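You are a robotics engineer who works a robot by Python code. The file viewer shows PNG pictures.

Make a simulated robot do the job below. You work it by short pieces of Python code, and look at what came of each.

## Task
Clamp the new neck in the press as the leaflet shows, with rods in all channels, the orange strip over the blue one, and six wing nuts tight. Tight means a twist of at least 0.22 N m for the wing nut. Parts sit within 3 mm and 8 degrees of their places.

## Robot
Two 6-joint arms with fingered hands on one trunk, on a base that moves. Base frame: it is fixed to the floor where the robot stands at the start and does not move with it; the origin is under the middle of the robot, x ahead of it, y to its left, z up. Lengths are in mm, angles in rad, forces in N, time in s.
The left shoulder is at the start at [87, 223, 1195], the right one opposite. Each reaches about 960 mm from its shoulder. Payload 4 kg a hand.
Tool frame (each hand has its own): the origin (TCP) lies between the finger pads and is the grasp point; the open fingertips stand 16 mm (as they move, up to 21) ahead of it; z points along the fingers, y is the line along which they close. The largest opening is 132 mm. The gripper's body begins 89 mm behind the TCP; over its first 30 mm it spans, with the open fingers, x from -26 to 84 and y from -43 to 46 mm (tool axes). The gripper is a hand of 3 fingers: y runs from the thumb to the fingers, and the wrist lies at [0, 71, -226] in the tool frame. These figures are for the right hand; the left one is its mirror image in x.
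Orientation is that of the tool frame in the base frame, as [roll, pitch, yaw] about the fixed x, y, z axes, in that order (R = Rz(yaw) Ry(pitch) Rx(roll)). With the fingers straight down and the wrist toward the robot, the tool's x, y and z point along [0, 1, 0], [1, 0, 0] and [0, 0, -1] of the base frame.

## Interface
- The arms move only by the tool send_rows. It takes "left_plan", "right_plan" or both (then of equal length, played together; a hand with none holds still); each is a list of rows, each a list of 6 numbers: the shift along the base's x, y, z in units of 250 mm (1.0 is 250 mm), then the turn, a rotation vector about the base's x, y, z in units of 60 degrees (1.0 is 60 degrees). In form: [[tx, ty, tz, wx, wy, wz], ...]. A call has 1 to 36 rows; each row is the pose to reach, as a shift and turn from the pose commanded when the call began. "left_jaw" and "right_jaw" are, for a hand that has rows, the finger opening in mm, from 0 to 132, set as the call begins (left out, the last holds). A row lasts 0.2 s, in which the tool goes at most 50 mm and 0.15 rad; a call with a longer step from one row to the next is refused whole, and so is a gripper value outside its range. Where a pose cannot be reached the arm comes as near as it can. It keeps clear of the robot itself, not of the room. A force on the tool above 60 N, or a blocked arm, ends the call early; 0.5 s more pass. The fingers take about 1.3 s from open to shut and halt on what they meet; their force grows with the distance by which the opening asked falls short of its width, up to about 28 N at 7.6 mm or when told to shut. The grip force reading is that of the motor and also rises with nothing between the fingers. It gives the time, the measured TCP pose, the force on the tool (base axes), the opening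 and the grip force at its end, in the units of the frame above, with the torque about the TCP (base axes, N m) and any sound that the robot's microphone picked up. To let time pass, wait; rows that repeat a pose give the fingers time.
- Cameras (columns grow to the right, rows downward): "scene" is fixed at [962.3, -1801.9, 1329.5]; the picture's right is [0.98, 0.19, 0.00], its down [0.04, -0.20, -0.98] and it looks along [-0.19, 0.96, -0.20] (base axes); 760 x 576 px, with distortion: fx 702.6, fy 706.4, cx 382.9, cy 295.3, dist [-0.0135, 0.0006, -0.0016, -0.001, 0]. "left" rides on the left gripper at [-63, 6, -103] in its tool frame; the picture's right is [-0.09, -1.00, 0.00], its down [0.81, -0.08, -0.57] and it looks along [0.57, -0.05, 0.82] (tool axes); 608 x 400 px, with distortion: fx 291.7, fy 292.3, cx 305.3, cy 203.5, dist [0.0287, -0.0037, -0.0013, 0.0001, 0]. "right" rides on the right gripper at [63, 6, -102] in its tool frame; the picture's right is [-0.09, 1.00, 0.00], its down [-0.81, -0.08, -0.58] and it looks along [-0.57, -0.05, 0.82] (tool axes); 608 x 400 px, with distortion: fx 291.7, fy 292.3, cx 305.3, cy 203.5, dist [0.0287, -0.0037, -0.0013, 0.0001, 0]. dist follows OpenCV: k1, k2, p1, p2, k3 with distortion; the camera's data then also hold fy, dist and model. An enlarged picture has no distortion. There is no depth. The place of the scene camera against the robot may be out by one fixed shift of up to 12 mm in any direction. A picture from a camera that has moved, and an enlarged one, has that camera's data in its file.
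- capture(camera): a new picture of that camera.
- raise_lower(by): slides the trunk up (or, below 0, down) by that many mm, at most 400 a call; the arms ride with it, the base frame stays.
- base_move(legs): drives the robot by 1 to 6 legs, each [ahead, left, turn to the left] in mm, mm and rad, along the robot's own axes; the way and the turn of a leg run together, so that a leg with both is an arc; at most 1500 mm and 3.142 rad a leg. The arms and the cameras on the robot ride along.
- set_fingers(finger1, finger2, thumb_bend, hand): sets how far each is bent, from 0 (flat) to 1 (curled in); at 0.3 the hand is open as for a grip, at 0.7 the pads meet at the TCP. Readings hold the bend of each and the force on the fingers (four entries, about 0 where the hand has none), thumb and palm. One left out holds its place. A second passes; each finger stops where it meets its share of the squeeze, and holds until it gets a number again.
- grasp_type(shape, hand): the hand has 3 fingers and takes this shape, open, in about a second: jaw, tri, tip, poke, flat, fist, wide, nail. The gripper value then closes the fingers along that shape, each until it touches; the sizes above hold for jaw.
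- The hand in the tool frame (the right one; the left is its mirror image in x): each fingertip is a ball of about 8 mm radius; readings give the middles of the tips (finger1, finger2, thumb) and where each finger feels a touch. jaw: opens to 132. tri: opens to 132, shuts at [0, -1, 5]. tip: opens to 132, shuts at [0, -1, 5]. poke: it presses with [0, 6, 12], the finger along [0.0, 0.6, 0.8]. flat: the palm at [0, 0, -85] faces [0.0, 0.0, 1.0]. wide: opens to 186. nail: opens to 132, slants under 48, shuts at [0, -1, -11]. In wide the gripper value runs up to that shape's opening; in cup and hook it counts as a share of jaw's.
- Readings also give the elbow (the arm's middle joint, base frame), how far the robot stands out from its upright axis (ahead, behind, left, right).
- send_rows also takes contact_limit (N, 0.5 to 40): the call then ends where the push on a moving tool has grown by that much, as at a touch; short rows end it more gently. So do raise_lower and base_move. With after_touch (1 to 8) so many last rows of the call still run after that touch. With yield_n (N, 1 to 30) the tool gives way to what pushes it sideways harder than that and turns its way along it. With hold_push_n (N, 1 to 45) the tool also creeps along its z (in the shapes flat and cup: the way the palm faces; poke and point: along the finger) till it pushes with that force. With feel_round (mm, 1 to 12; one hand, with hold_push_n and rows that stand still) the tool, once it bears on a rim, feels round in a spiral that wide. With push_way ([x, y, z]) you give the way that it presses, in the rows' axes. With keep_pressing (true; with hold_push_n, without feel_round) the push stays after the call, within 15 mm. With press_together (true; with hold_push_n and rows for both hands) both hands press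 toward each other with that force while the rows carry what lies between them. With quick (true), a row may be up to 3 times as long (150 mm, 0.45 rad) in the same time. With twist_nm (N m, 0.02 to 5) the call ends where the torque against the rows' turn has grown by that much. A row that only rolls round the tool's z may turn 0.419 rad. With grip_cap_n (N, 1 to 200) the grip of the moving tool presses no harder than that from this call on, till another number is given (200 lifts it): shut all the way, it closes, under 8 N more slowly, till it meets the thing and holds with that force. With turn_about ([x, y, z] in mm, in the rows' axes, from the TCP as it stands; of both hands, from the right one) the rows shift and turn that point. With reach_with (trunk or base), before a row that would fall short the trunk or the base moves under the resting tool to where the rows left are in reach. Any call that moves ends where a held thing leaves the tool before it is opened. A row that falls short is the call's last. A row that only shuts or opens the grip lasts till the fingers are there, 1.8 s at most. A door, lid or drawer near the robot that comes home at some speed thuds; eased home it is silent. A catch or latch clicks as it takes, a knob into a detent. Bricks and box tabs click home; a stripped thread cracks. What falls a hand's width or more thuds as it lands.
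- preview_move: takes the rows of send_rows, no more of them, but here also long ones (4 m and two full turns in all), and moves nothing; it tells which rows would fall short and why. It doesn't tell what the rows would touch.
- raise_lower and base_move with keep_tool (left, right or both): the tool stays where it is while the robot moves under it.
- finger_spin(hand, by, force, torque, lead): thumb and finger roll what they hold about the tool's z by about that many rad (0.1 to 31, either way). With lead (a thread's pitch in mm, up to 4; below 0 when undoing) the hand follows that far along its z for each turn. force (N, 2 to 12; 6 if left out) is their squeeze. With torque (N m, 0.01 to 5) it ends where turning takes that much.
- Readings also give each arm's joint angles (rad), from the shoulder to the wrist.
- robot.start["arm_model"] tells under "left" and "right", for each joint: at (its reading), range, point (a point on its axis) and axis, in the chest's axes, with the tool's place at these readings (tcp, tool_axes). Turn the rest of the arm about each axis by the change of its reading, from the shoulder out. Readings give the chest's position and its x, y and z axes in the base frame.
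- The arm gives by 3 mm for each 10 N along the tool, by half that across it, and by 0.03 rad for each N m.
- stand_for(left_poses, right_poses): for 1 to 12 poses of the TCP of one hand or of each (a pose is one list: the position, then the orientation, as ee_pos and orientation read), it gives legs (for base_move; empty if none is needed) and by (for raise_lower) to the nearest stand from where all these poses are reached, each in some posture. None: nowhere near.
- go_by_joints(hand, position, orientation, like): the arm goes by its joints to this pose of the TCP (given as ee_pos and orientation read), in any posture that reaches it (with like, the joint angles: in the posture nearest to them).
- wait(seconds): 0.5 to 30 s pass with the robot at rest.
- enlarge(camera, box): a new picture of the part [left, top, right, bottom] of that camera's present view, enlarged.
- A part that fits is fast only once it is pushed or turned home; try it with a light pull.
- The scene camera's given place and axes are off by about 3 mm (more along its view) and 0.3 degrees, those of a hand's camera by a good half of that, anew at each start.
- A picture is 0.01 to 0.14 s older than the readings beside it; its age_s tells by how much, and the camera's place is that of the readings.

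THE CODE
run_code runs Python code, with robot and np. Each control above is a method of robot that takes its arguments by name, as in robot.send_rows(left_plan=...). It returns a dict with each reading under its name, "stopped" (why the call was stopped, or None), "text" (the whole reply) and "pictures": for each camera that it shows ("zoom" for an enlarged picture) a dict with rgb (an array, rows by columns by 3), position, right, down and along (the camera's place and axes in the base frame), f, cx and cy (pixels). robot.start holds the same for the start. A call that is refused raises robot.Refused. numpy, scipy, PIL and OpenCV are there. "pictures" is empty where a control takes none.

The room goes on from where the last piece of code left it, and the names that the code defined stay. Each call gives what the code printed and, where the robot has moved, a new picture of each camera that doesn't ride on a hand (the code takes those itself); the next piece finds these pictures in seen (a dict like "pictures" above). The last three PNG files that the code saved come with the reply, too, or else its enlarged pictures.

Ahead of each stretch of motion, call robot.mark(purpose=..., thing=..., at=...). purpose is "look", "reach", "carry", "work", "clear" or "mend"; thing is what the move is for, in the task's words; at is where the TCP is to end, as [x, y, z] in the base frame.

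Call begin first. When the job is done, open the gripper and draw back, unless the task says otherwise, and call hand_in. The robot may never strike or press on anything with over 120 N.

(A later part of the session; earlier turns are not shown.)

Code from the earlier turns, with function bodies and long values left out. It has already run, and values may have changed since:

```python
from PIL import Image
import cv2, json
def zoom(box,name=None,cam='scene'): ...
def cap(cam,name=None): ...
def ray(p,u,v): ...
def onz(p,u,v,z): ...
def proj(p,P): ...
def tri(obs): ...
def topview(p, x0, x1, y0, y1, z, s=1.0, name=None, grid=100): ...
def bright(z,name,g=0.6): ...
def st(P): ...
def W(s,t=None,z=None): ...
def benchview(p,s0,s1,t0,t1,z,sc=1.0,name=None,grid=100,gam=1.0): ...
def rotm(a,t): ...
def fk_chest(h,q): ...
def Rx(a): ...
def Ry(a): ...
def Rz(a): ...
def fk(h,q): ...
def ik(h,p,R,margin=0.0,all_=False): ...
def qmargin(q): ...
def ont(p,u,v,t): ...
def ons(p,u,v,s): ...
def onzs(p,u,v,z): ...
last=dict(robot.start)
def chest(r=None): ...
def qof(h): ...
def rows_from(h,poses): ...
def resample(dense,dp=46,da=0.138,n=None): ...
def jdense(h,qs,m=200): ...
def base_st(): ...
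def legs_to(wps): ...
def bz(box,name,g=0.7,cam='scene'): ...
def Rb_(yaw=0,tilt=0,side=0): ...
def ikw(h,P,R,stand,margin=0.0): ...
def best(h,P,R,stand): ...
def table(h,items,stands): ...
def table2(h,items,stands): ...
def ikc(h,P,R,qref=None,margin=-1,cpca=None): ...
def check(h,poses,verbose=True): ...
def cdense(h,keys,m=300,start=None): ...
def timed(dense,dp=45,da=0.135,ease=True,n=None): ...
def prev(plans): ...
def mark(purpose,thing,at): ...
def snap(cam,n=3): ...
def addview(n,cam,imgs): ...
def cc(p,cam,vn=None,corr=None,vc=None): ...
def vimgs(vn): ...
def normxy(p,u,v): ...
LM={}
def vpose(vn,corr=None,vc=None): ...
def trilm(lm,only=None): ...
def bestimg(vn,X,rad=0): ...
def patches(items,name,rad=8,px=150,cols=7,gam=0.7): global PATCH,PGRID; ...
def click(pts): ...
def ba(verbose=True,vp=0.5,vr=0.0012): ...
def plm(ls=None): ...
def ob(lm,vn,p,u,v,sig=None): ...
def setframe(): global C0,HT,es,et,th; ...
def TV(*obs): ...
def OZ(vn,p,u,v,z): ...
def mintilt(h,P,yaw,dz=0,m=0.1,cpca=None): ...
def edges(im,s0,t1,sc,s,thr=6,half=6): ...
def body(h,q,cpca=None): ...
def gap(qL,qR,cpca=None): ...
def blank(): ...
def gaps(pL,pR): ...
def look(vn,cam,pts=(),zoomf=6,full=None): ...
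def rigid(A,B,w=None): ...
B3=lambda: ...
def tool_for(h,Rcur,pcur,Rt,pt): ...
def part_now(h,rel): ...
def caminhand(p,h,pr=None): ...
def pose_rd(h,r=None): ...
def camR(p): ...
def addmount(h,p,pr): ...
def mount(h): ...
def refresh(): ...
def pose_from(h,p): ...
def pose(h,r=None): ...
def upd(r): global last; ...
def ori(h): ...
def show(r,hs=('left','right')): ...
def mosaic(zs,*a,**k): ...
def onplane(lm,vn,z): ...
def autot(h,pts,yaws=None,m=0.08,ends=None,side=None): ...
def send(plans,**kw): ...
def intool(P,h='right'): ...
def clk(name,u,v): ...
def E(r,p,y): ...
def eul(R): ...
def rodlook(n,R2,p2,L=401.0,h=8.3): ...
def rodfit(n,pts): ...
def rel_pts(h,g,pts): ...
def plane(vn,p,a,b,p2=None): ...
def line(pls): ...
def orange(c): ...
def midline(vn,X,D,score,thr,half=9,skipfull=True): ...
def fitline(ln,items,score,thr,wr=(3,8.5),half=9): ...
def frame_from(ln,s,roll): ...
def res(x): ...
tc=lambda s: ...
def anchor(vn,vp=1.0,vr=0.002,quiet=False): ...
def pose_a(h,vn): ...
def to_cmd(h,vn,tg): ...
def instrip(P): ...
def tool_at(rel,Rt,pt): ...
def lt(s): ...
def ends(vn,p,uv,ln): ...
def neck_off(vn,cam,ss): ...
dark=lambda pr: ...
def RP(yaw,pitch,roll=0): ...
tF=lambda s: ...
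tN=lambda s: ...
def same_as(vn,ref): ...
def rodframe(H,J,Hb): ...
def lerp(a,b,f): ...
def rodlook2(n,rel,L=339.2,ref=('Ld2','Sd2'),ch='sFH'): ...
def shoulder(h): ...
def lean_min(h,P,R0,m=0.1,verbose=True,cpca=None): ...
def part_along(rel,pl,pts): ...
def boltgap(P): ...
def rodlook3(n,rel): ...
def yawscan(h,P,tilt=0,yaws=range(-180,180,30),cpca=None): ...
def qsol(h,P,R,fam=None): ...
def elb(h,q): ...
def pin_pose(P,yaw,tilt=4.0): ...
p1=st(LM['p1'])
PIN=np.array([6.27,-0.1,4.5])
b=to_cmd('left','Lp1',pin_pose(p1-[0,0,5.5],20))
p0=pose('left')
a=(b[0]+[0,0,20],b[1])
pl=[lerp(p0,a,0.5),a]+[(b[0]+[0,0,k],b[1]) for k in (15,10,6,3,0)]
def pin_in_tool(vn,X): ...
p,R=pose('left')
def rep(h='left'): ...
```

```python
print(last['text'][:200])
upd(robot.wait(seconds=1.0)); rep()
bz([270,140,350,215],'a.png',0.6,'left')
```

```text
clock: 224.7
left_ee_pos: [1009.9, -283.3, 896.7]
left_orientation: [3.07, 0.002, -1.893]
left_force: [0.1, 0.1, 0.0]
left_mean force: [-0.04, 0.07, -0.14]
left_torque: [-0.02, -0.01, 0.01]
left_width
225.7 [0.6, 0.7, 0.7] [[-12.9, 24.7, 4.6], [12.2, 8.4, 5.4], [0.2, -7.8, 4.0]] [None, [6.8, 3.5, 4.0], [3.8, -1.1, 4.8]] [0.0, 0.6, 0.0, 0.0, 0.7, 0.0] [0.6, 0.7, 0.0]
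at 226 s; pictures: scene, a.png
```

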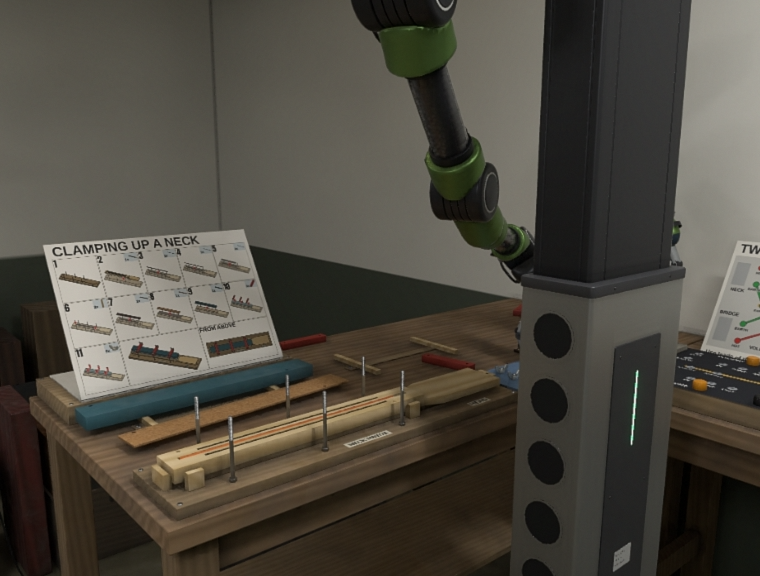

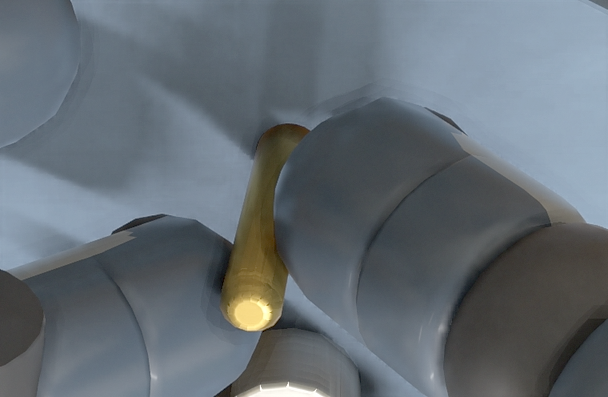

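```python
BOX=[270,140,350,215]
def pintop(show=None):
    z=zoom(BOX,cam='left'); im=z['rgb'].astype(float); b=im[...,0]-im[...,2]*0.8; b=cv2.GaussianBlur(b,(0,0),7)
    v,u=np.unravel_index(np.argmax(b),b.shape); return z,(u,v)
ims=[]
for i in range(3):
    upd(robot.wait(seconds=0.7)); rep(); z,uv=pintop(); print(uv); ims.append((255*(z['rgb'][80:380,160:400]/255.)**0.6).astype(np.uint8))
Image.fromarray(np.hstack(ims)).save('a.png')
```

```text
226.4 [0.6, 0.7, 0.71] [[-12.9, 24.7, 4.6], [12.2, 8.4, 5.4], [0.3, -7.0, 3.2]] [None, [6.1, 3.3, 3.9], [4.1, -1.4, 4.0]] [0.0, 2.0, 0.0, 0.0, 2.0, 0.0] [0.9, 0.2, 0.1]
(np.int64(248), np.int64(315))
227.1 [0.6, 0.7, 0.71] [[-12.9, 24.7, 4.6], [12.2, 8.4, 5.4], [0.3, -7.0, 3.2]] [None, [5.7, 3.2, 4.1], [3.6, -0.7, 4.3]] [0.0, 1.9, 0.0, 0.0, 2.0, 0.0] [-1.6, -0.2, -0.9]
(np.int64(247), np.int64(315))
227.8 [0.6, 0.7, 0.71] [[-12.9, 24.7, 4.6], [12.2, 8.4, 5.4], [0.3, -7.0, 3.2]] [None, [5.5, 3.2, 4.1], [4.3, -1.8, 4.2]] [0.0, 1.8, 0.1, 0.0, 2.0, 0.0] [0.6, -0.4, 0.4]
(np.int64(247), np.int64(315))
at 228 s; pictures: scene, a.png
```

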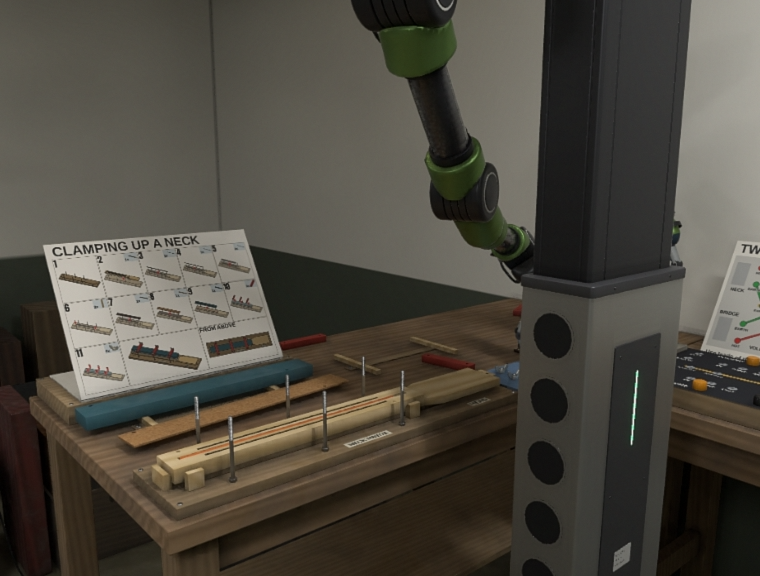

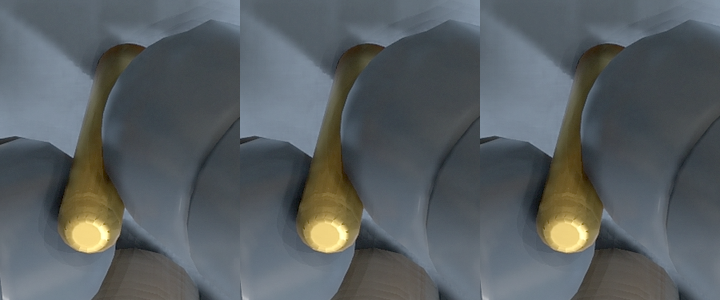

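```python
def pintop2(tmpl=None):
    z=zoom(BOX,cam='left'); g=z['rgb'].astype(np.float32)
    if tmpl is None: return z,g[280:350,212:282].copy()
    m=cv2.matchTemplate(g,tmpl,cv2.TM_CCOEFF_NORMED); v,u=np.unravel_index(np.argmax(m),m.shape)
    f=lambda a,b,c:0.5*(a-c)/(a-2*b+c)
    return z,(round(float(u+35+f(*m[v,u-1:u+2])),1),round(float(v+35+f(*m[v-1:v+2,u])),1),round(float(m.max()),2))
z,TM=pintop2()
p,R=pose('left'); mark('carry','brass pin',pin_pose(st(LM['pB2'])+[0,0,18],60)[0])
r=send({'left':[(p+[0,0,3],R),(p+[0,0,7],R)]}); rep()
ims=[]
for i in range(3):
    if i: upd(robot.wait(seconds=1.0)); rep()
    z,uv=pintop2(TM); print(uv); ims.append((255*(z['rgb'][40:380,160:400]/255.)**0.6).astype(np.uint8))
Image.fromarray(np.hstack(ims)).save('a.png')
```

```text
t 228.7 stopped: None base [ 581.7 -113.6] 0.1 chest z 1554.7
  left [904.74, 120.83, 903.5] yaw/tilt/side [20.12, 4.12, 0.08] F [0.2, -0.6, -1.0] T [-0.01, 0.0, -0.02] w 18.7 gf 1.7 q [-1.2, 0.58, 0.0, 0.73, 0.64, -1.36, 1.39]
  >> ["left joints allow a turn about the tool's z of: [0.349, -1.396]"]
   miss left [1.55, 0.07, -0.29] mrad [2.4, 0.9, 1.2]
228.7 [0.6, 0.7, 0.71] [[-12.9, 24.7, 4.6], [12.2, 8.4, 5.4], [0.3, -7.0, 3.2]] [None, [6.2, 3.3, 4.6], [3.9, -0.9, 4.0]] [0.0, 1.8, 0.0, 0.1, 2.1, 0.0] [0.6, -0.2, -1.0]
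(247.3, 315.1, 0.98)
229.7 [0.6, 0.7, 0.71] [[-12.9, 24.7, 4.6], [12.2, 8.4, 5.4], [0.3, -7.0, 3.2]] [None, [5.5, 2.8, 4.3], [3.7, -0.8, 4.3]] [0.0, 1.8, 0.1, 0.0, 2.1, 0.1] [-0.2, 0.1, 0.1]
(247.2, 314.6, 0.96)
230.7 [0.6, 0.7, 0.71] [[-12.9, 24.7, 4.6], [12.2, 8.4, 5.4], [0.3, -7.0, 3.2]] [None, [5.1, 3.9, 3.6], [4.7, -1.1, 3.7]] [0.0, 1.9, 0.0, 0.0, 2.1, 0.0] [-0.8, -0.1, 0.5]
(247.1, 314.6, 0.96)
at 231 s; pictures: scene, a.png
```

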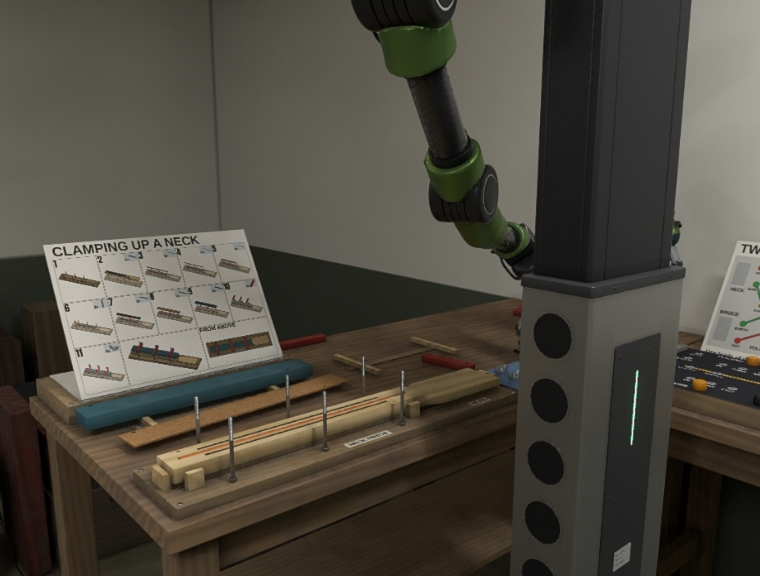

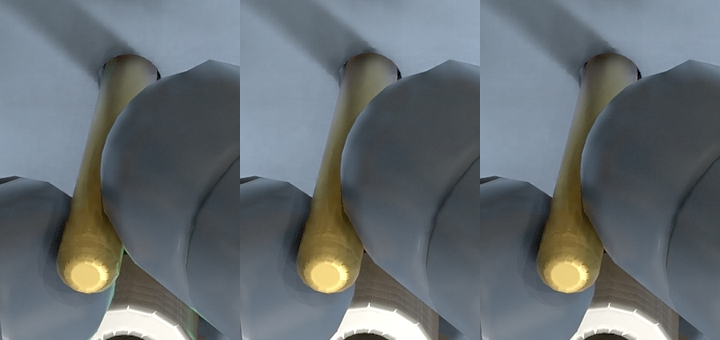

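```python
PTOP=np.array([5.6,1.8,-2.6])
def pin_top_pose(P,yaw,tilt=6.0):
    R=Rb_(yaw,tilt); return W(*P)-R@PTOP,R
pB=st(LM['pB2']); pA=st(LM['pA2'])
hov=pin_top_pose(pB+[0,0,39+5],62)
p,R=pose('left')
keys=[(p+[0,0,25],R),(W(850,120,975),Rb_(26,5)),(W(660,102,985),Rb_(45,5)),(W(495,86,972),Rb_(60,6)),hov]
pl=timed(cdense('left',keys),dp=44,da=0.13); pl=[(p+[0,0,8],R)]+pl; m,q=check('left',pl); g=gaps(pl,[]); ok=prev({'left':pl})
print([st(p).round(0).tolist() for p,R in pl])
if ok and g>15:
    r=send({'left':pl}); rep(); z,uv=pintop2(TM); print(uv)
    look('Lp3','left',[LM[k] for k in ('pB2','B3N','B3F','B2N','B2F','sNT','sFT')]); look('Sp3','scene',[LM['pB2'],LM['pB2']+[0,0,25]]); same_as('Sp3','Sd2')
    LM['tmp']=LM['pB2']+[0,0,20]
    patches([('tmp','Sp3'),('tmp','Lp3')],'a.png',rad=35,px=520,cols=2); cap('left','b.png')
```

```text
left: 15 rows, min margin 0.35 at 12, max dq 0.27, elbow z>= 1179, end q [-0.32, -0.66, 0.0, 2.18, 0.59, -1.63, 1.4]
  arm gap 83 at 1
every row is in reach
[[905.0, 121.0, 912.0], [905.0, 121.0, 928.0], [883.0, 121.0, 960.0], [846.0, 120.0, 975.0], [806.0, 118.0, 980.0], [766.0, 114.0, 982.0], [726.0, 109.0, 984.0], [686.0, 105.0, 985.0], [646.0, 101.0, 985.0], [606.0, 97.0, 984.0], [566.0, 93.0, 981.0], [527.0, 89.0, 977.0], [487.0, 85.0, 970.0], [462.0, 83.0, 957.0], [452.0, 82.0, 951.0]]
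t 234.6 stopped: None base [ 581.8 -113.7] 0.1 chest z 1553.6
  left [451.58, 81.82, 950.08] yaw/tilt/side [61.78, 5.95, 0.19] F [-0.1, -0.6, 0.2] T [0.02, 0.03, -0.01] w 18.7 gf 2.2 q [-0.32, -0.65, 0.0, 2.18, 0.59, -1.63, 1.4]
  >> ["left joints allow a turn about the tool's z of: [0.524, -1.047]"]
   miss left [-0.67, 0.18, -0.45] mrad [2.5, -2.4, -4.1]
234.6 [0.6, 0.7, 0.71] [[-12.9, 24.7, 4.6], [11.8, 7.1, 5.3], [0.3, -7.0, 3.2]] [None, [5.8, 3.0, 4.0], [4.6, 0.1, 3.6]] [0.0, 1.7, 0.1, 0.1, 1.9, 0.0] [0.4, -0.5, 0.2]
(240.9, 308.3, 0.94)
at 235 s; pictures: scene, a.png, b.png
```

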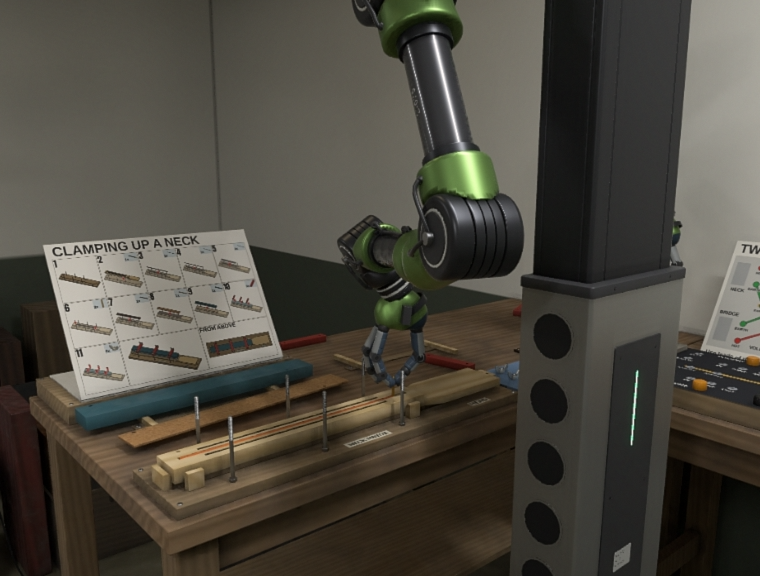

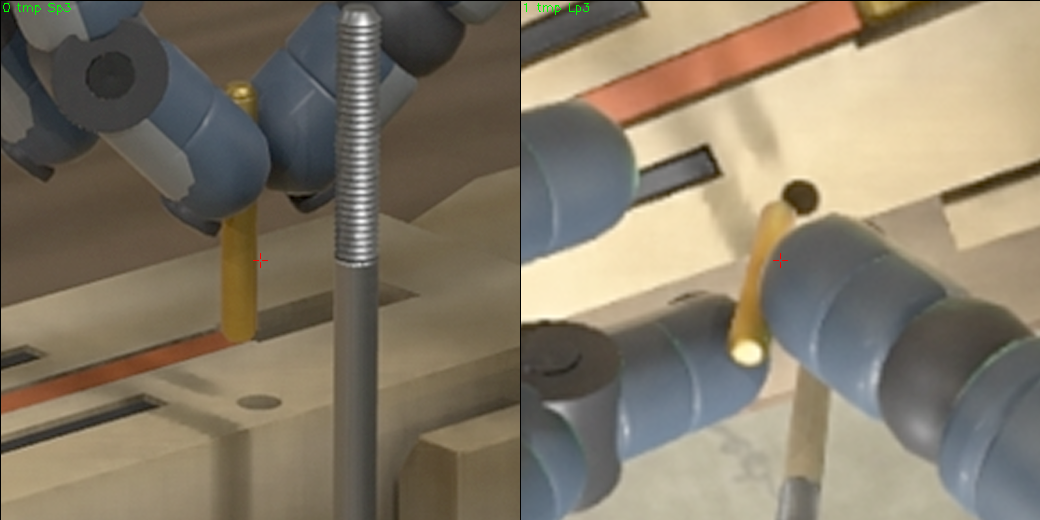

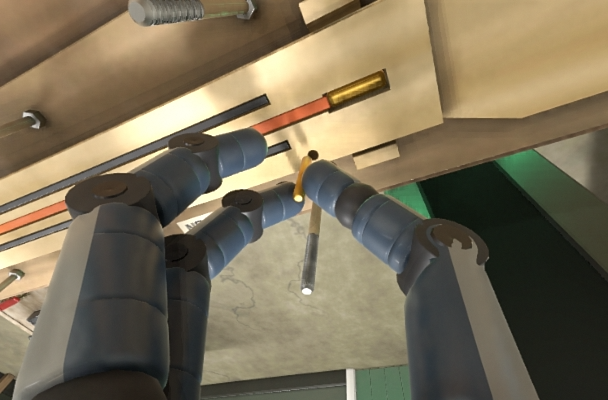

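```python
LM['ptip']=W(pB+[-1.5,2,9]); LM['ptop']=W(pB+[-1.5,2,44])
look('Lp3','left',[LM[k] for k in ('ptip','ptop','pB2','sNT','sFT','B3N')],zoomf=6); look('Sp3','scene',[LM['ptip'],LM['ptop']])
patches([(k,'Lp3') for k in ('ptip','ptop','pB2','B3N','sFT')]+[(k,'Sp3') for k in ('ptip','ptop','pB2')],'a.png',rad=7,px=280,cols=4)
print(robot.capture(camera='scene')['text'][:60])
```

```text
taken
at 235 s; pictures: a.png
```

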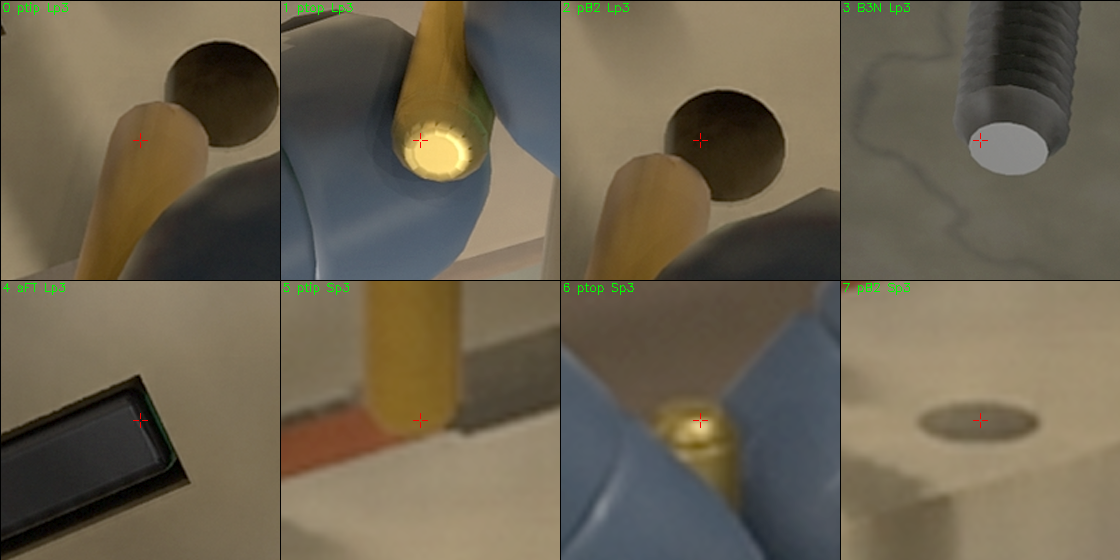

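```python
click([(725,145),(1008,148),(980,422)]); anchor('Lp3')
click([(159,146),(438,155),(412,412),(697,408)])
tip=st(trilm('ptip',only=['Lp3','Sp3'])); top=st(trilm('ptop',only=['Lp3','Sp3'])); hole=st(trilm('pB2',only=['Lp3','Sp3']))
print(tip,top,hole,np.linalg.norm(top-tip),np.rad2deg((top-tip)[:2]/(top-tip)[2]), pin_in_tool('Lp3',W(top)),pin_in_tool('Lp3',W(tip)))
```

```text
Lp3 2 pts [-1.28, -0.3, 0.27] [0.1, -0.2, 0.8] res [0.3, 0.1, -0.5, -0.1]
[446.5  79.7 918.7] [446.5  79.4 954. ] [448.2  77.4 909.2] 35.283719364493756 [-0.1 -0.5] [ 4.5  2.4 -4. ] [ 4.4 -1.1 31.1]
at 235 s; pictures: none, as the robot has not moved
```

```python
p,R=pose('left'); dv=hole+[0,-0.25,2.8]-tip
b=(W(st(p)+dv),R); r=send({'left':[lerp((p,R),b,0.6),b]}); rep(); z,uv=pintop2(TM); print(uv)
def pinlook(n,hk,tipg,L=35.3):
    LM[n+'t']=W(tipg); LM[n+'T']=W(tipg+[0,0,L])
    look('L'+n,'left',[LM[k] for k in (n+'t',n+'T',hk)]); look('S'+n,'scene',[LM[n+'t'],LM[n+'T']]); same_as('S'+n,'Sd2')
    patches([(hk,'L'+n),(hk,'S'+n),(n+'T','L'+n),(n+'T','S'+n)],'a.png',rad=7,px=280,cols=4)
pinlook('q1','pB2',tip+dv)
```

```text
t 235.6 stopped: None base [ 581.7 -113.6] 0.1 chest z 1553.6
  left [453.03, 80.91, 942.87] yaw/tilt/side [61.81, 5.81, 0.12] F [-0.4, -0.7, 1.0] T [-0.01, -0.01, 0.03] w 18.7 gf 2.2 q [-0.33, -0.65, 0.0, 2.17, 0.59, -1.61, 1.4]
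  >> ["left joints allow a turn about the tool's z of: [0.698, -1.047]"]
   miss left [-0.25, 1.64, -0.52] mrad [-2.2, -1.4, 0.6]
235.6 [0.6, 0.7, 0.71] [[-12.9, 24.7, 4.6], [11.8, 7.1, 5.3], [0.3, -7.0, 3.2]] [None, [6.9, 2.4, 3.6], [3.7, -0.7, 3.9]] [0.1, 1.8, 0.0, 0.0, 1.9, 0.0] [0.3, -0.8, 1.0]
(240.9, 308.3, 0.94)
at 236 s; pictures: scene, a.png
```

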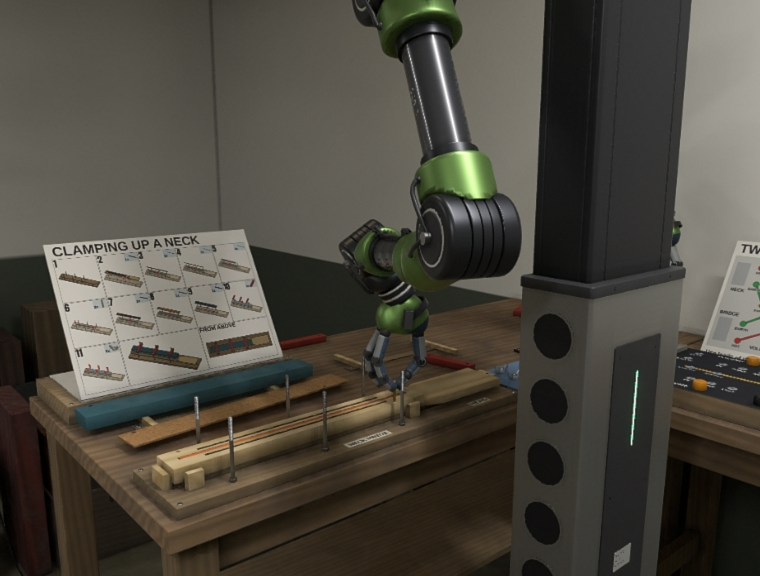

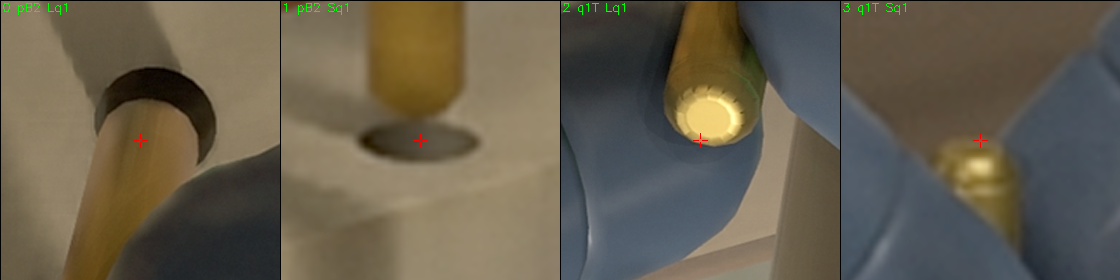

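```python
p,R=pose('left')
r=send({'left':[(p-[0,0,k],R) for k in (2,4,6,8,10,12)]},contact_limit=2); rep(); z,uv=pintop2(TM); print(uv)
LM['tmp']=LM['pB2']+[0,0,12]; look('Sq2','scene',[LM['tmp']]); same_as('Sq2','Sd2'); look('Lq2','left',[LM['tmp']])
patches([('tmp','Sq2'),('tmp','Lq2')],'a.png',rad=22,px=440,cols=2)
```

```text
t 237.3 stopped: None base [ 581.7 -113.6] 0.1 chest z 1553.6
  left [453.89, 80.8, 931.39] yaw/tilt/side [61.74, 5.77, 0.19] F [-0.4, -0.1, -0.1] T [-0.0, -0.01, -0.01] w 18.7 gf 1.6 q [-0.34, -0.65, 0.0, 2.13, 0.59, -1.58, 1.39]
  >> ["left joints allow a turn about the tool's z of: [0.698, -1.047]"]
   miss left [0.86, -0.12, 0.52] mrad [0.8, -1.2, -1.4]
237.3 [0.6, 0.7, 0.71] [[-12.9, 24.7, 4.6], [11.8, 7.1, 5.3], [0.3, -7.0, 3.2]] [None, [7.2, 3.3, 3.6], [3.9, 0.3, 4.8]] [0.0, 1.9, 0.0, 0.0, 1.9, 0.1] [-0.2, -0.4, -0.1]
(241.1, 308.1, 0.94)
at 237 s; pictures: scene, a.png
```

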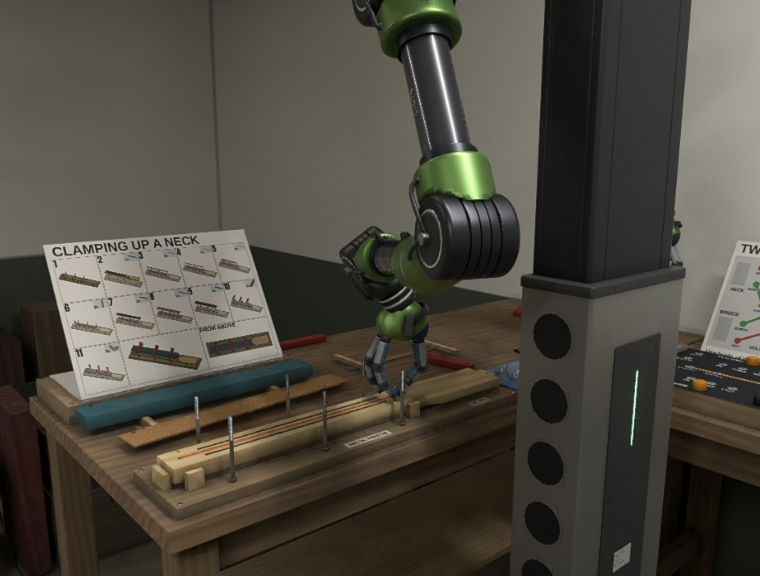

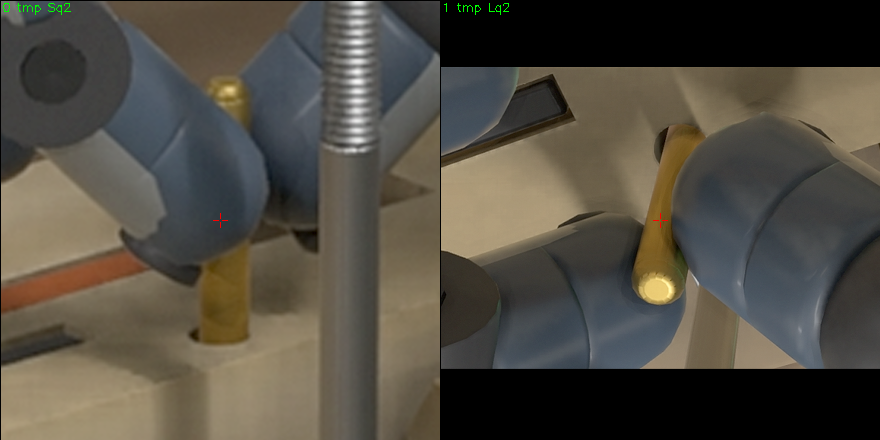

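```python
p,R=pose('left'); mark('clear','brass pin',p+[0,0,35])
r=send({'left':[(p,R)]},left_jaw=16); rep()
LM['tmp']=LM['pB2']+[0,0,12]; look('Sq3','scene',[LM['tmp']]); same_as('Sq3','Sd2'); look('Lq3','left',[LM['tmp']])
patches([('tmp','Sq3'),('tmp','Lq3')],'a.png',rad=22,px=440,cols=2)
```

```text
t 238.0 stopped: None base [ 581.7 -113.6] 0.1 chest z 1553.6
  left [454.28, 80.59, 931.2] yaw/tilt/side [61.75, 5.78, 0.18] F [-0.7, -0.4, -0.5] T [-0.02, -0.03, -0.03] w 12.9 gf 0.0 q [-0.34, -0.65, 0.0, 2.13, 0.59, -1.58, 1.39]
  >> ["left joints allow a turn about the tool's z of: [0.698, -1.047]"]
   miss left [0.39, -0.21, -0.19] mrad [-0.1, 0.2, 0.2]
238.0 [0.59, 0.69, 0.69] [[-11.4, 26.7, 5.0], [11.8, 10.0, 5.1], [0.0, -10.1, 3.0]] None [0.1, 0.0, 0.0, 0.1, 0.0, 0.0] [-0.1, -0.8, -0.5]
at 238 s; pictures: scene, a.png
```

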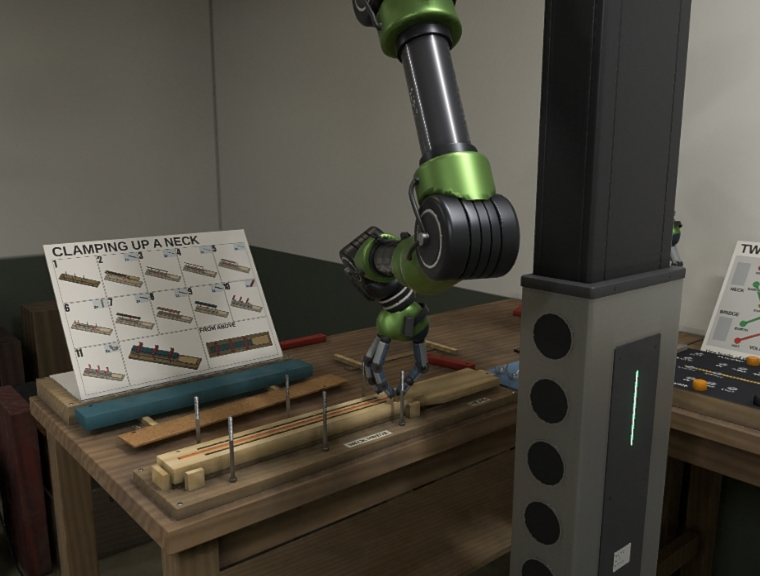

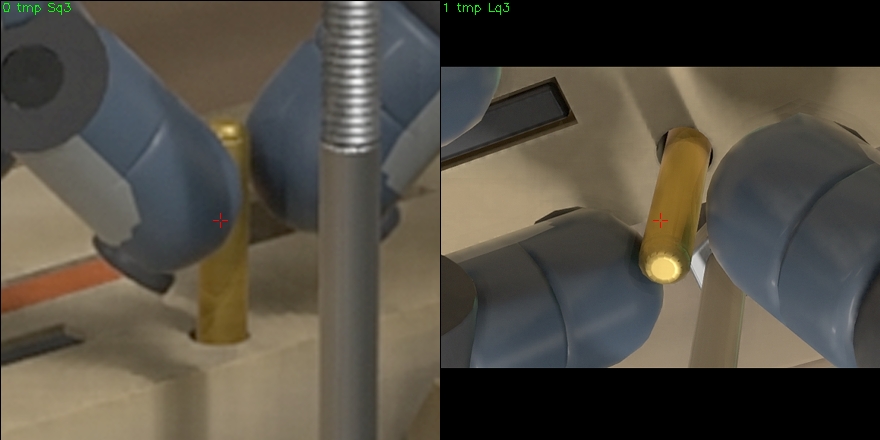

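```python
PIN=np.array([6.5,0.6,4.5]); p2=np.array([899.2,60.0,899.0]); LM['p2']=W(p2)
hovL=pin_pose(p2+[0,0,18],22)
p,R=pose('left')
keys=[(p+[0,0,26],R),(W(500,86,972),Rb_(60,5)),(W(680,85,975),Rb_(44,4)),(W(865,68,945),Rb_(25,4)),hovL]
pl=[(p+[0,0,2],R),(p+[0,0,9],R)]+timed(cdense('left',keys),dp=44,da=0.13); m,q=check('left',pl); g=gaps(pl,[]); ok=prev({'left':pl})
print([st(p).round(0).tolist() for p,R in pl])
if ok and g>15:
    mark('reach','second brass pin',pin_pose(p2-[0,0,5],22)[0])
    r=send({'left':pl},left_jaw=16); rep()
    look('Lq4','left',[LM[k] for k in ('p2','p2b','p1b','trF','trN','sTN')])
    patches([(k,'Lq4') for k in ('p2','p2b','p1b','trF','trN','sTN')],'a.png',rad=8,px=240,cols=3); cap('left','b.png')
```

```text
left: 15 rows, min margin 0.35 at 3, max dq 0.21, elbow z>= 1178, end q [-1.3, 0.48, 0.0, 0.94, 0.64, -1.38, 1.58]
  arm gap 55 at 14
every row is in reach
[[454.0, 81.0, 933.0], [454.0, 81.0, 940.0], [454.0, 81.0, 957.0], [492.0, 86.0, 971.0], [534.0, 86.0, 973.0], [577.0, 86.0, 974.0], [619.0, 86.0, 975.0], [662.0, 85.0, 975.0], [704.0, 84.0, 974.0], [746.0, 82.0, 971.0], [788.0, 77.0, 964.0], [829.0, 73.0, 955.0], [870.0, 67.0, 943.0], [895.0, 63.0, 929.0], [906.0, 62.0, 921.0]]
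t 241.8 stopped: None base [ 581.7 -113.6] 0.1 chest z 1552.4
  left [904.48, 60.35, 921.66] yaw/tilt/side [21.89, 3.86, -0.12] F [0.1, 0.5, -0.4] T [0.01, 0.01, 0.03] w 15.3 gf 0.1 q [-1.3, 0.47, 0.0, 0.97, 0.64, -1.4, 1.58]
  >> ["left joints allow a turn about the tool's z of: [0.873, -1.222]"]
   miss left [-1.09, -1.24, 0.21] mrad [-3.1, 1.0, -1.8]
241.8 [0.65, 0.65, 0.66] [[-12.6, 16.0, 5.3], [11.8, 16.4, 5.1], [0.5, -17.8, 4.0]] None [0.0, 0.0, 0.0, 0.1, 0.0, 0.0] [-0.3, 0.4, -0.4]
at 242 s; pictures: scene, a.png, b.png
```

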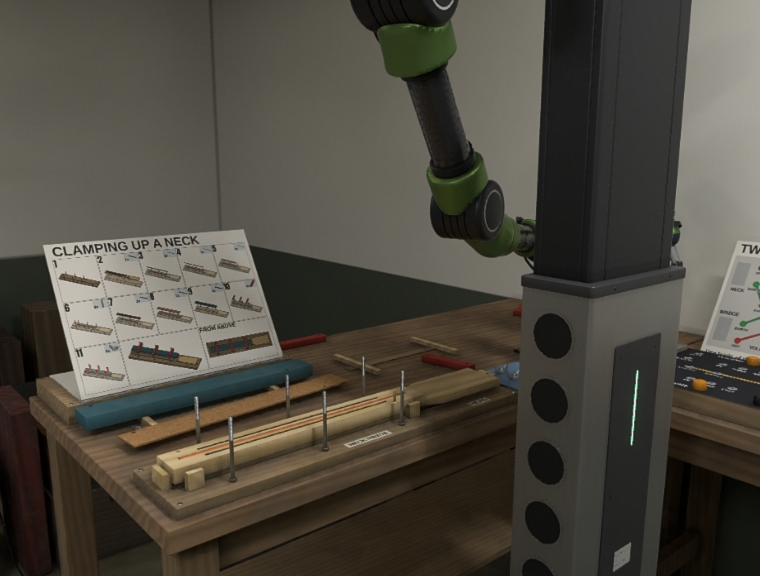

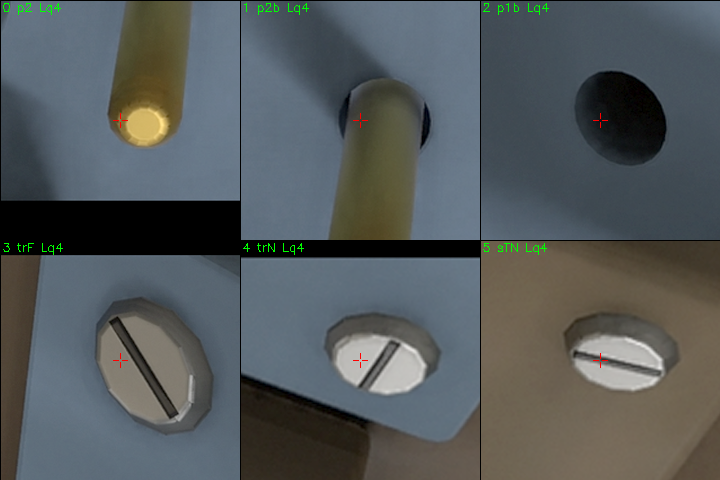

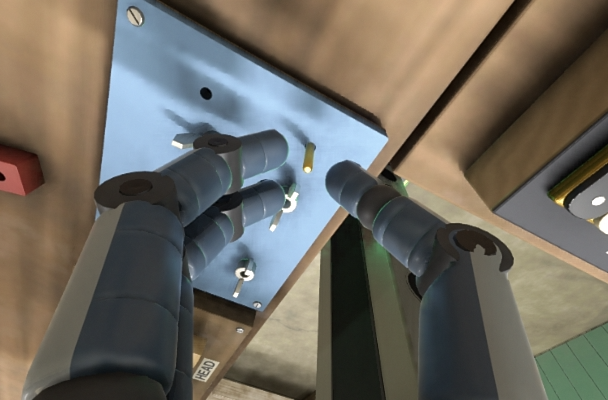

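```python
click([(144,367),(379,364),(618,363)]); anchor('Lq4'); click([(144,124)]); print(st(trilm('p2')).round(2), onplane('p2','Lq4',899.0))
p2=np.array(onplane('p2','Lq4',899.0)); LM['p2']=W(p2)
b=to_cmd('left','Lq4',pin_pose(p2-[0,0,5.5],22))
p0=pose('left'); a=(b[0]+[0,0,16],b[1])
pl=[lerp(p0,a,0.5),a]+[(b[0]+[0,0,k],b[1]) for k in (11,7,3,0)]
r=send({'left':pl},contact_limit=2.5)
look('Lq5','left',[LM[k] for k in ('p2','p2b','p1b','trF','trN','sTN')])
patches([(k,'Lq5') for k in ('p2','p2b','p1b','trF','trN','sTN')],'a.png',rad=8,px=240,cols=3)
bz(BOX,'b.png',0.6,'left')
```

```text
Lq4 3 pts [-1.2, -0.19, -0.33] [0.7, -0.4, -1.0] res [-0.2, 0.1, -0.1, -0.2, 0.2, 0.1]
[899.3  59.9 899. ] [899.4  59.7 899. ]
t 244.0 stopped: None base [ 581.7 -113.6] 0.1 chest z 1552.3
  left [906.3, 59.1, 897.73] yaw/tilt/side [21.9, 3.86, -0.1] F [0.1, -0.3, 0.2] T [-0.02, -0.01, -0.05] w 15.3 gf 0.1 q [-1.3, 0.5, 0.0, 0.83, 0.65, -1.31, 1.52]
  >> ["left joints allow a turn about the tool's z of: [0.524, -1.222]"]
   miss left [0.3, -0.94, -0.02] mrad [-1.8, 0.4, -1.0]
at 244 s; pictures: scene, a.png, b.png
```

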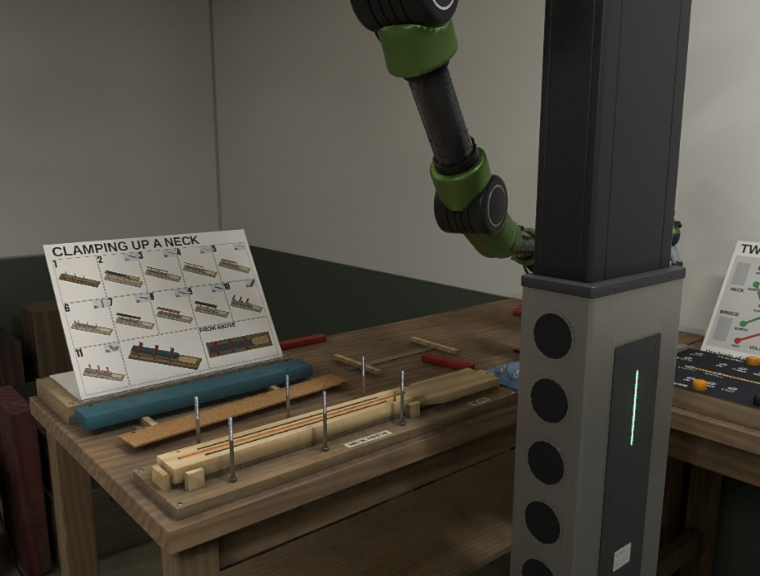

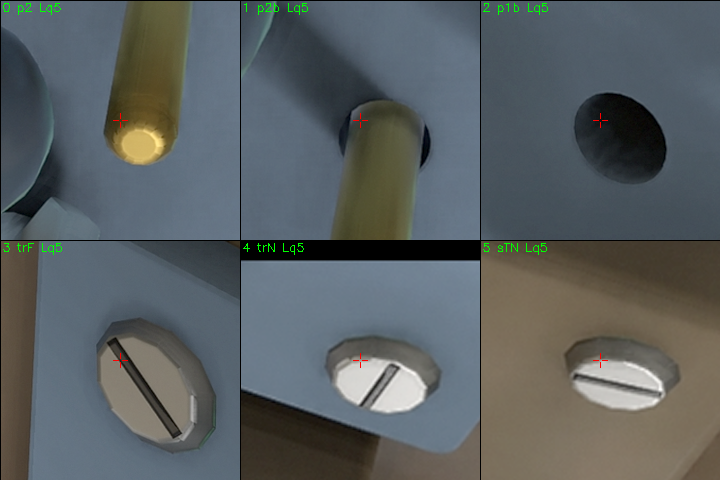

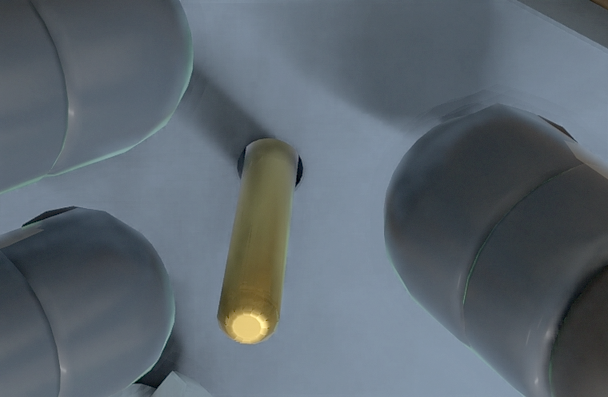

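```python
click([(140,145),(145,388),(379,386),(618,384)]); anchor('Lq5')
e=pin_in_tool('Lq5',LM['p2']-[0,0,5.5]); print('top',pin_in_tool('Lq5',LM['p2']),'at pinch',e,'want',PIN)
if 5.7<e[0]<7.3 and -0.5<e[1]<2:
    upd(robot.set_fingers(hand='left',finger1=0.6,finger2=0.71,thumb_bend=0.71)); rep()
    upd(robot.wait(seconds=1.4)); rep()
    z,uv=pintop2(TM); print(uv); bz(BOX,'b.png',0.6,'left')
```

```text
Lq5 4 pts [-1.28, -1.52, -0.35] [1.2, -0.1, -0.8] res [-0.3, 0.0, -0.1, -0.1, -0.0, -0.5, 0.3, 0.4]
top [ 7.6  1.8 -1.7] at pinch [7.6 1.4 3.8] want [6.5 0.6 4.5]
at 244 s; pictures: none, as the robot has not moved
```

```python
p,R=pose('left')
r=send({'left':[(p+R@[1.2,0.6,0],R)]*2})
z,uv=pintop2(TM); print(uv); bz(BOX,'b.png',0.6,'left')
```

```text
t 244.7 stopped: None base [ 581.7 -113.6] 0.1 chest z 1552.4
  left [905.18, 58.26, 897.88] yaw/tilt/side [22.0, 3.82, -0.06] F [0.8, -0.7, -0.8] T [0.01, -0.01, 0.0] w 15.3 gf 0.1 q [-1.3, 0.5, 0.0, 0.85, 0.65, -1.32, 1.53]
  >> ["left joints allow a turn about the tool's z of: [0.524, -1.222]"]
   miss left [0.22, -0.94, 0.1] mrad [-0.4, -0.9, 1.6]
(246.5, 303.6, 0.85)
at 245 s; pictures: scene, b.png
```

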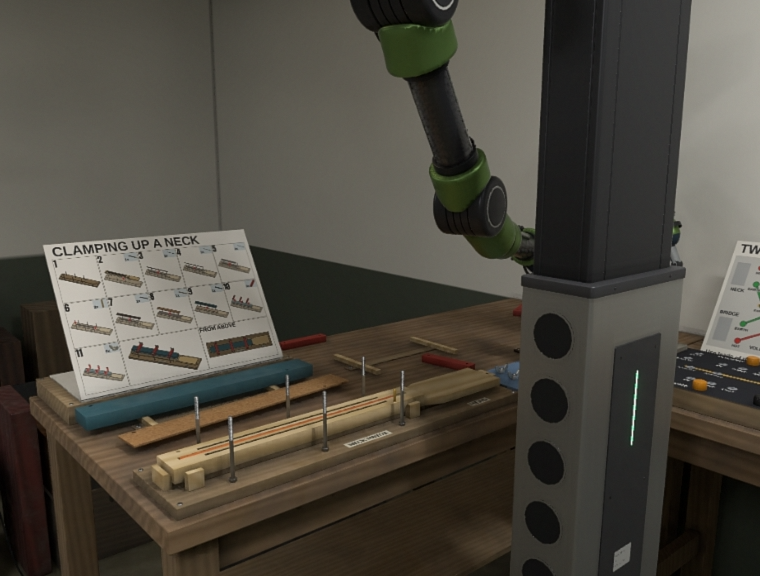

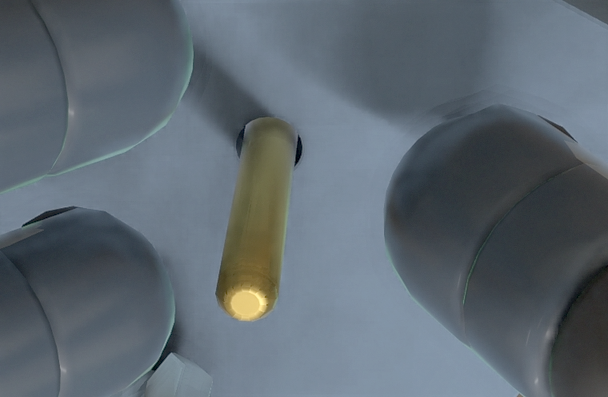

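```python
look('Lq6','left',[LM[k] for k in ('p2','trF','trN','sTN')])
patches([(k,'Lq6') for k in ('p2','trF','trN','sTN')],'a.png',rad=8,px=240,cols=4)
```

```text
at 245 s; pictures: a.png
```

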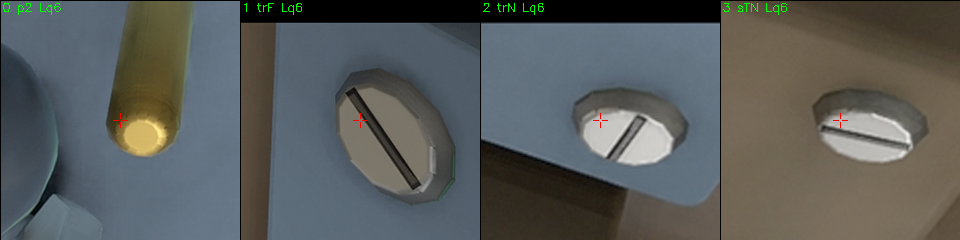

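```python
click([(143,135),(384,139),(627,138),(865,137)]); anchor('Lq6')
e=pin_in_tool('Lq6',LM['p2']-[0,0,5.5]); print('top',pin_in_tool('Lq6',LM['p2']),'at pinch',e,'want',PIN)
if 5.6<e[0]<7.3 and -0.5<e[1]<2.2:
    upd(robot.set_fingers(hand='left',finger1=0.6,finger2=0.71,thumb_bend=0.71)); rep()
    upd(robot.wait(seconds=1.4)); rep()
    z,uv=pintop2(TM); print(uv); bz(BOX,'b.png',0.6,'left')
```

```text
Lq6 4 pts [-1.4, -0.92, -0.1] [0.9, -0.9, 0.9] res [-0.2, 0.2, 0.1, -0.2, -0.6, -0.4, 0.5, 0.2]
top [ 5.5  2.  -1.4] at pinch [5.5 1.6 4.1] want [6.5 0.6 4.5]
at 245 s; pictures: none, as the robot has not moved
```

```python
upd(robot.set_fingers(hand='left',finger1=0.6,finger2=0.71,thumb_bend=0.71)); rep()
upd(robot.wait(seconds=1.5)); rep()
z,uv=pintop2(TM); print(uv); bz(BOX,'b.png',0.6,'left')
# plan the carry
PTOP=np.array([4.8,2.2,-1.6])
hov=pin_top_pose(pA+[0,0,36+7],178,5.5)
p,R=pose('left')
keys=[(p+[0,0,25],R),(W(850,70,965),Rb_(28,5)),(W(660,170,1010),Rb_(62,5)),(W(400,235,1030),Rb_(112,5)),(W(170,185,1028),Rb_(158,5)),(W(80,132,1010),Rb_(176,5.5)),hov]
pl=timed(cdense('left',keys),dp=47,da=0.14); pl=[(p+[0,0,8],R)]+pl; m,q=check('left',pl); g=gaps(pl,[]); ok=prev({'left':pl})
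print([st(p).round(0).tolist() for p,R in pl])
```

```text
246.1 [0.61, 0.67, 0.68] [[-12.3, 22.7, 4.9], [11.7, 13.3, 5.6], [-0.3, -12.9, 4.0]] None [0.0, 0.0, 0.0, 0.1, 0.1, 0.0] [1.0, 0.4, 0.9]
247.6 [0.6, 0.7, 0.71] [[-11.7, 23.6, 5.4], [11.7, 9.2, 4.9], [0.6, -7.4, 2.1]] [None, [7.3, 2.5, 5.8], [4.3, -0.2, 4.1]] [0.0, 0.7, 0.0, 0.1, 0.6, 0.0] [0.7, 0.1, -0.2]
(246.8, 300.9, 0.88)
  left: 25 rows, min margin 0.31 at 19, max dq 0.28, elbow z>= 1177, end q [1.23, -0.17, 0.0, 1.86, 0.57, -1.5, 1.89]
  arm gap 51 at 1
every row is in reach
[[905.0, 59.0, 906.0], [905.0, 59.0, 926.0], [871.0, 65.0, 956.0], [830.0, 77.0, 973.0], [790.0, 97.0, 985.0], [751.0, 121.0, 995.0], [712.0, 145.0, 1003.0], [671.0, 166.0, 1009.0], [628.0, 181.0, 1014.0], [586.0, 196.0, 1019.0], [544.0, 210.0, 1023.0], [503.0, 221.0, 1026.0], [462.0, 229.0, 1028.0], [422.0, 234.0, 1030.0], [381.0, 235.0, 1030.0], [341.0, 231.0, 1030.0], [302.0, 223.0, 1030.0], [262.0, 214.0, 1029.0], [222.0, 202.0, 1029.0], [183.0, 189.0, 1028.0], [143.0, 172.0, 1026.0], [104.0, 148.0, 1020.0], [74.0, 129.0, 996.0], [69.0, 126.0, 964.0], [69.0, 125.0, 950.0]]
at 248 s; pictures: scene, b.png
```

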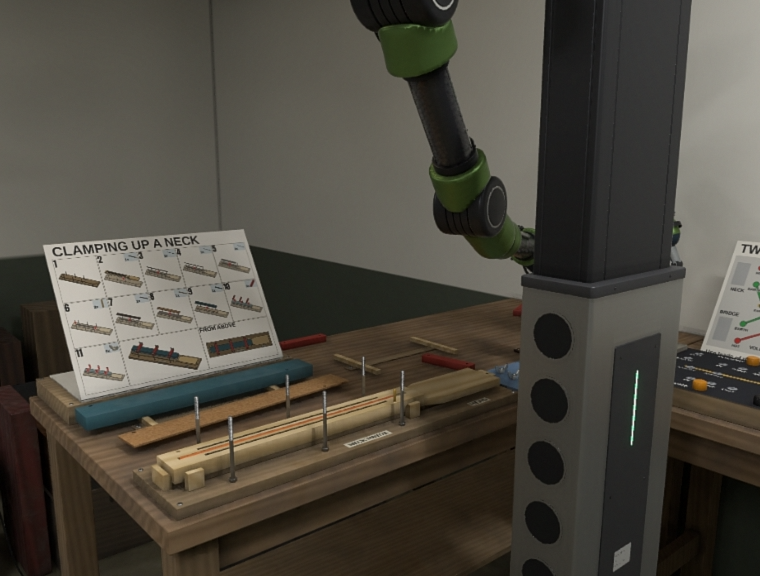

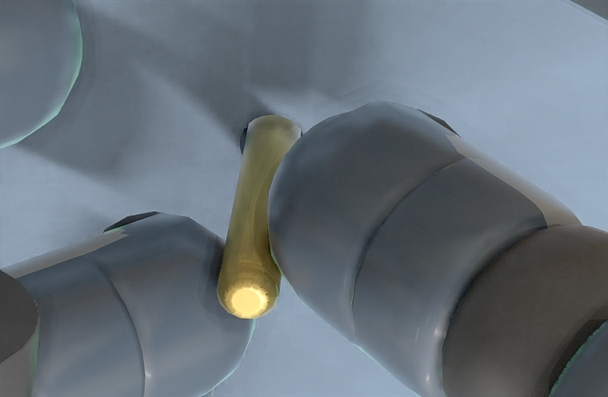

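```python
upd(robot.wait(seconds=0.7)); rep(); z,uv=pintop2(TM); print(uv)
if last['left_finger forces'][1]>1.3:
    mark('carry','second brass pin',hov[0]-[0,0,20])
    r=send({'left':pl}); rep(); z,uv=pintop2(TM); print(uv)
    n='q7'; tipg=st(pose('left')[0]+pose('left')[1]@PTOP)-[0,0,35.3]
    LM[n+'t']=W(tipg); LM[n+'T']=W(tipg+[0,0,35.3])
    look('L'+n,'left',[LM[k] for k in (n+'t',n+'T','pA2','B1F','B1N','sFH','sNH')]); look('S'+n,'scene',[LM[n+'t'],LM[n+'T'],LM['pA2']]); same_as('S'+n,'Sd2')
    patches([(k,'L'+n) for k in (n+'t',n+'T','pA2','B1F','B1N')]+[(k,'S'+n) for k in (n+'t',n+'T','pA2')],'a.png',rad=7,px=280,cols=4); cap('left','b.png')
```

```text
248.3 [0.6, 0.7, 0.7] [[-11.7, 23.6, 5.4], [12.4, 7.8, 5.8], [-0.1, -7.6, 4.6]] [None, [7.1, 2.8, 5.1], [2.9, -1.4, 4.2]] [0.0, 1.7, 0.0, 0.0, 1.7, 0.1] [-0.4, 0.3, 0.2]
(254.5, 299.5, 0.89)
t 254.3 stopped: None base [ 581.8 -113.7] 0.1 chest z 1554.2
  left [68.32, 126.13, 953.04] yaw/tilt/side [178.05, 5.92, 0.05] F [0.0, -0.4, -0.4] T [0.02, 0.01, -0.03] w 18.6 gf 1.5 q [1.22, -0.17, 0.0, 1.87, 0.56, -1.5, 1.91]
  >> ["left joints allow a turn about the tool's z of: [0.698, -0.873]"]
   miss left [-0.47, 0.67, 2.68] mrad [-7.4, 1.2, 0.9]
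254.3 [0.6, 0.7, 0.71] [[-11.7, 23.6, 5.4], [11.6, 6.6, 5.2], [0.0, -7.6, 2.9]] [None, [6.4, 2.2, 3.8], [3.6, -0.4, 4.2]] [0.0, 1.5, 0.1, 0.0, 1.4, 0.1] [0.3, -0.2, -0.4]
(540.5, 329.3, 0.74)
at 254 s; pictures: scene, a.png, b.png
```

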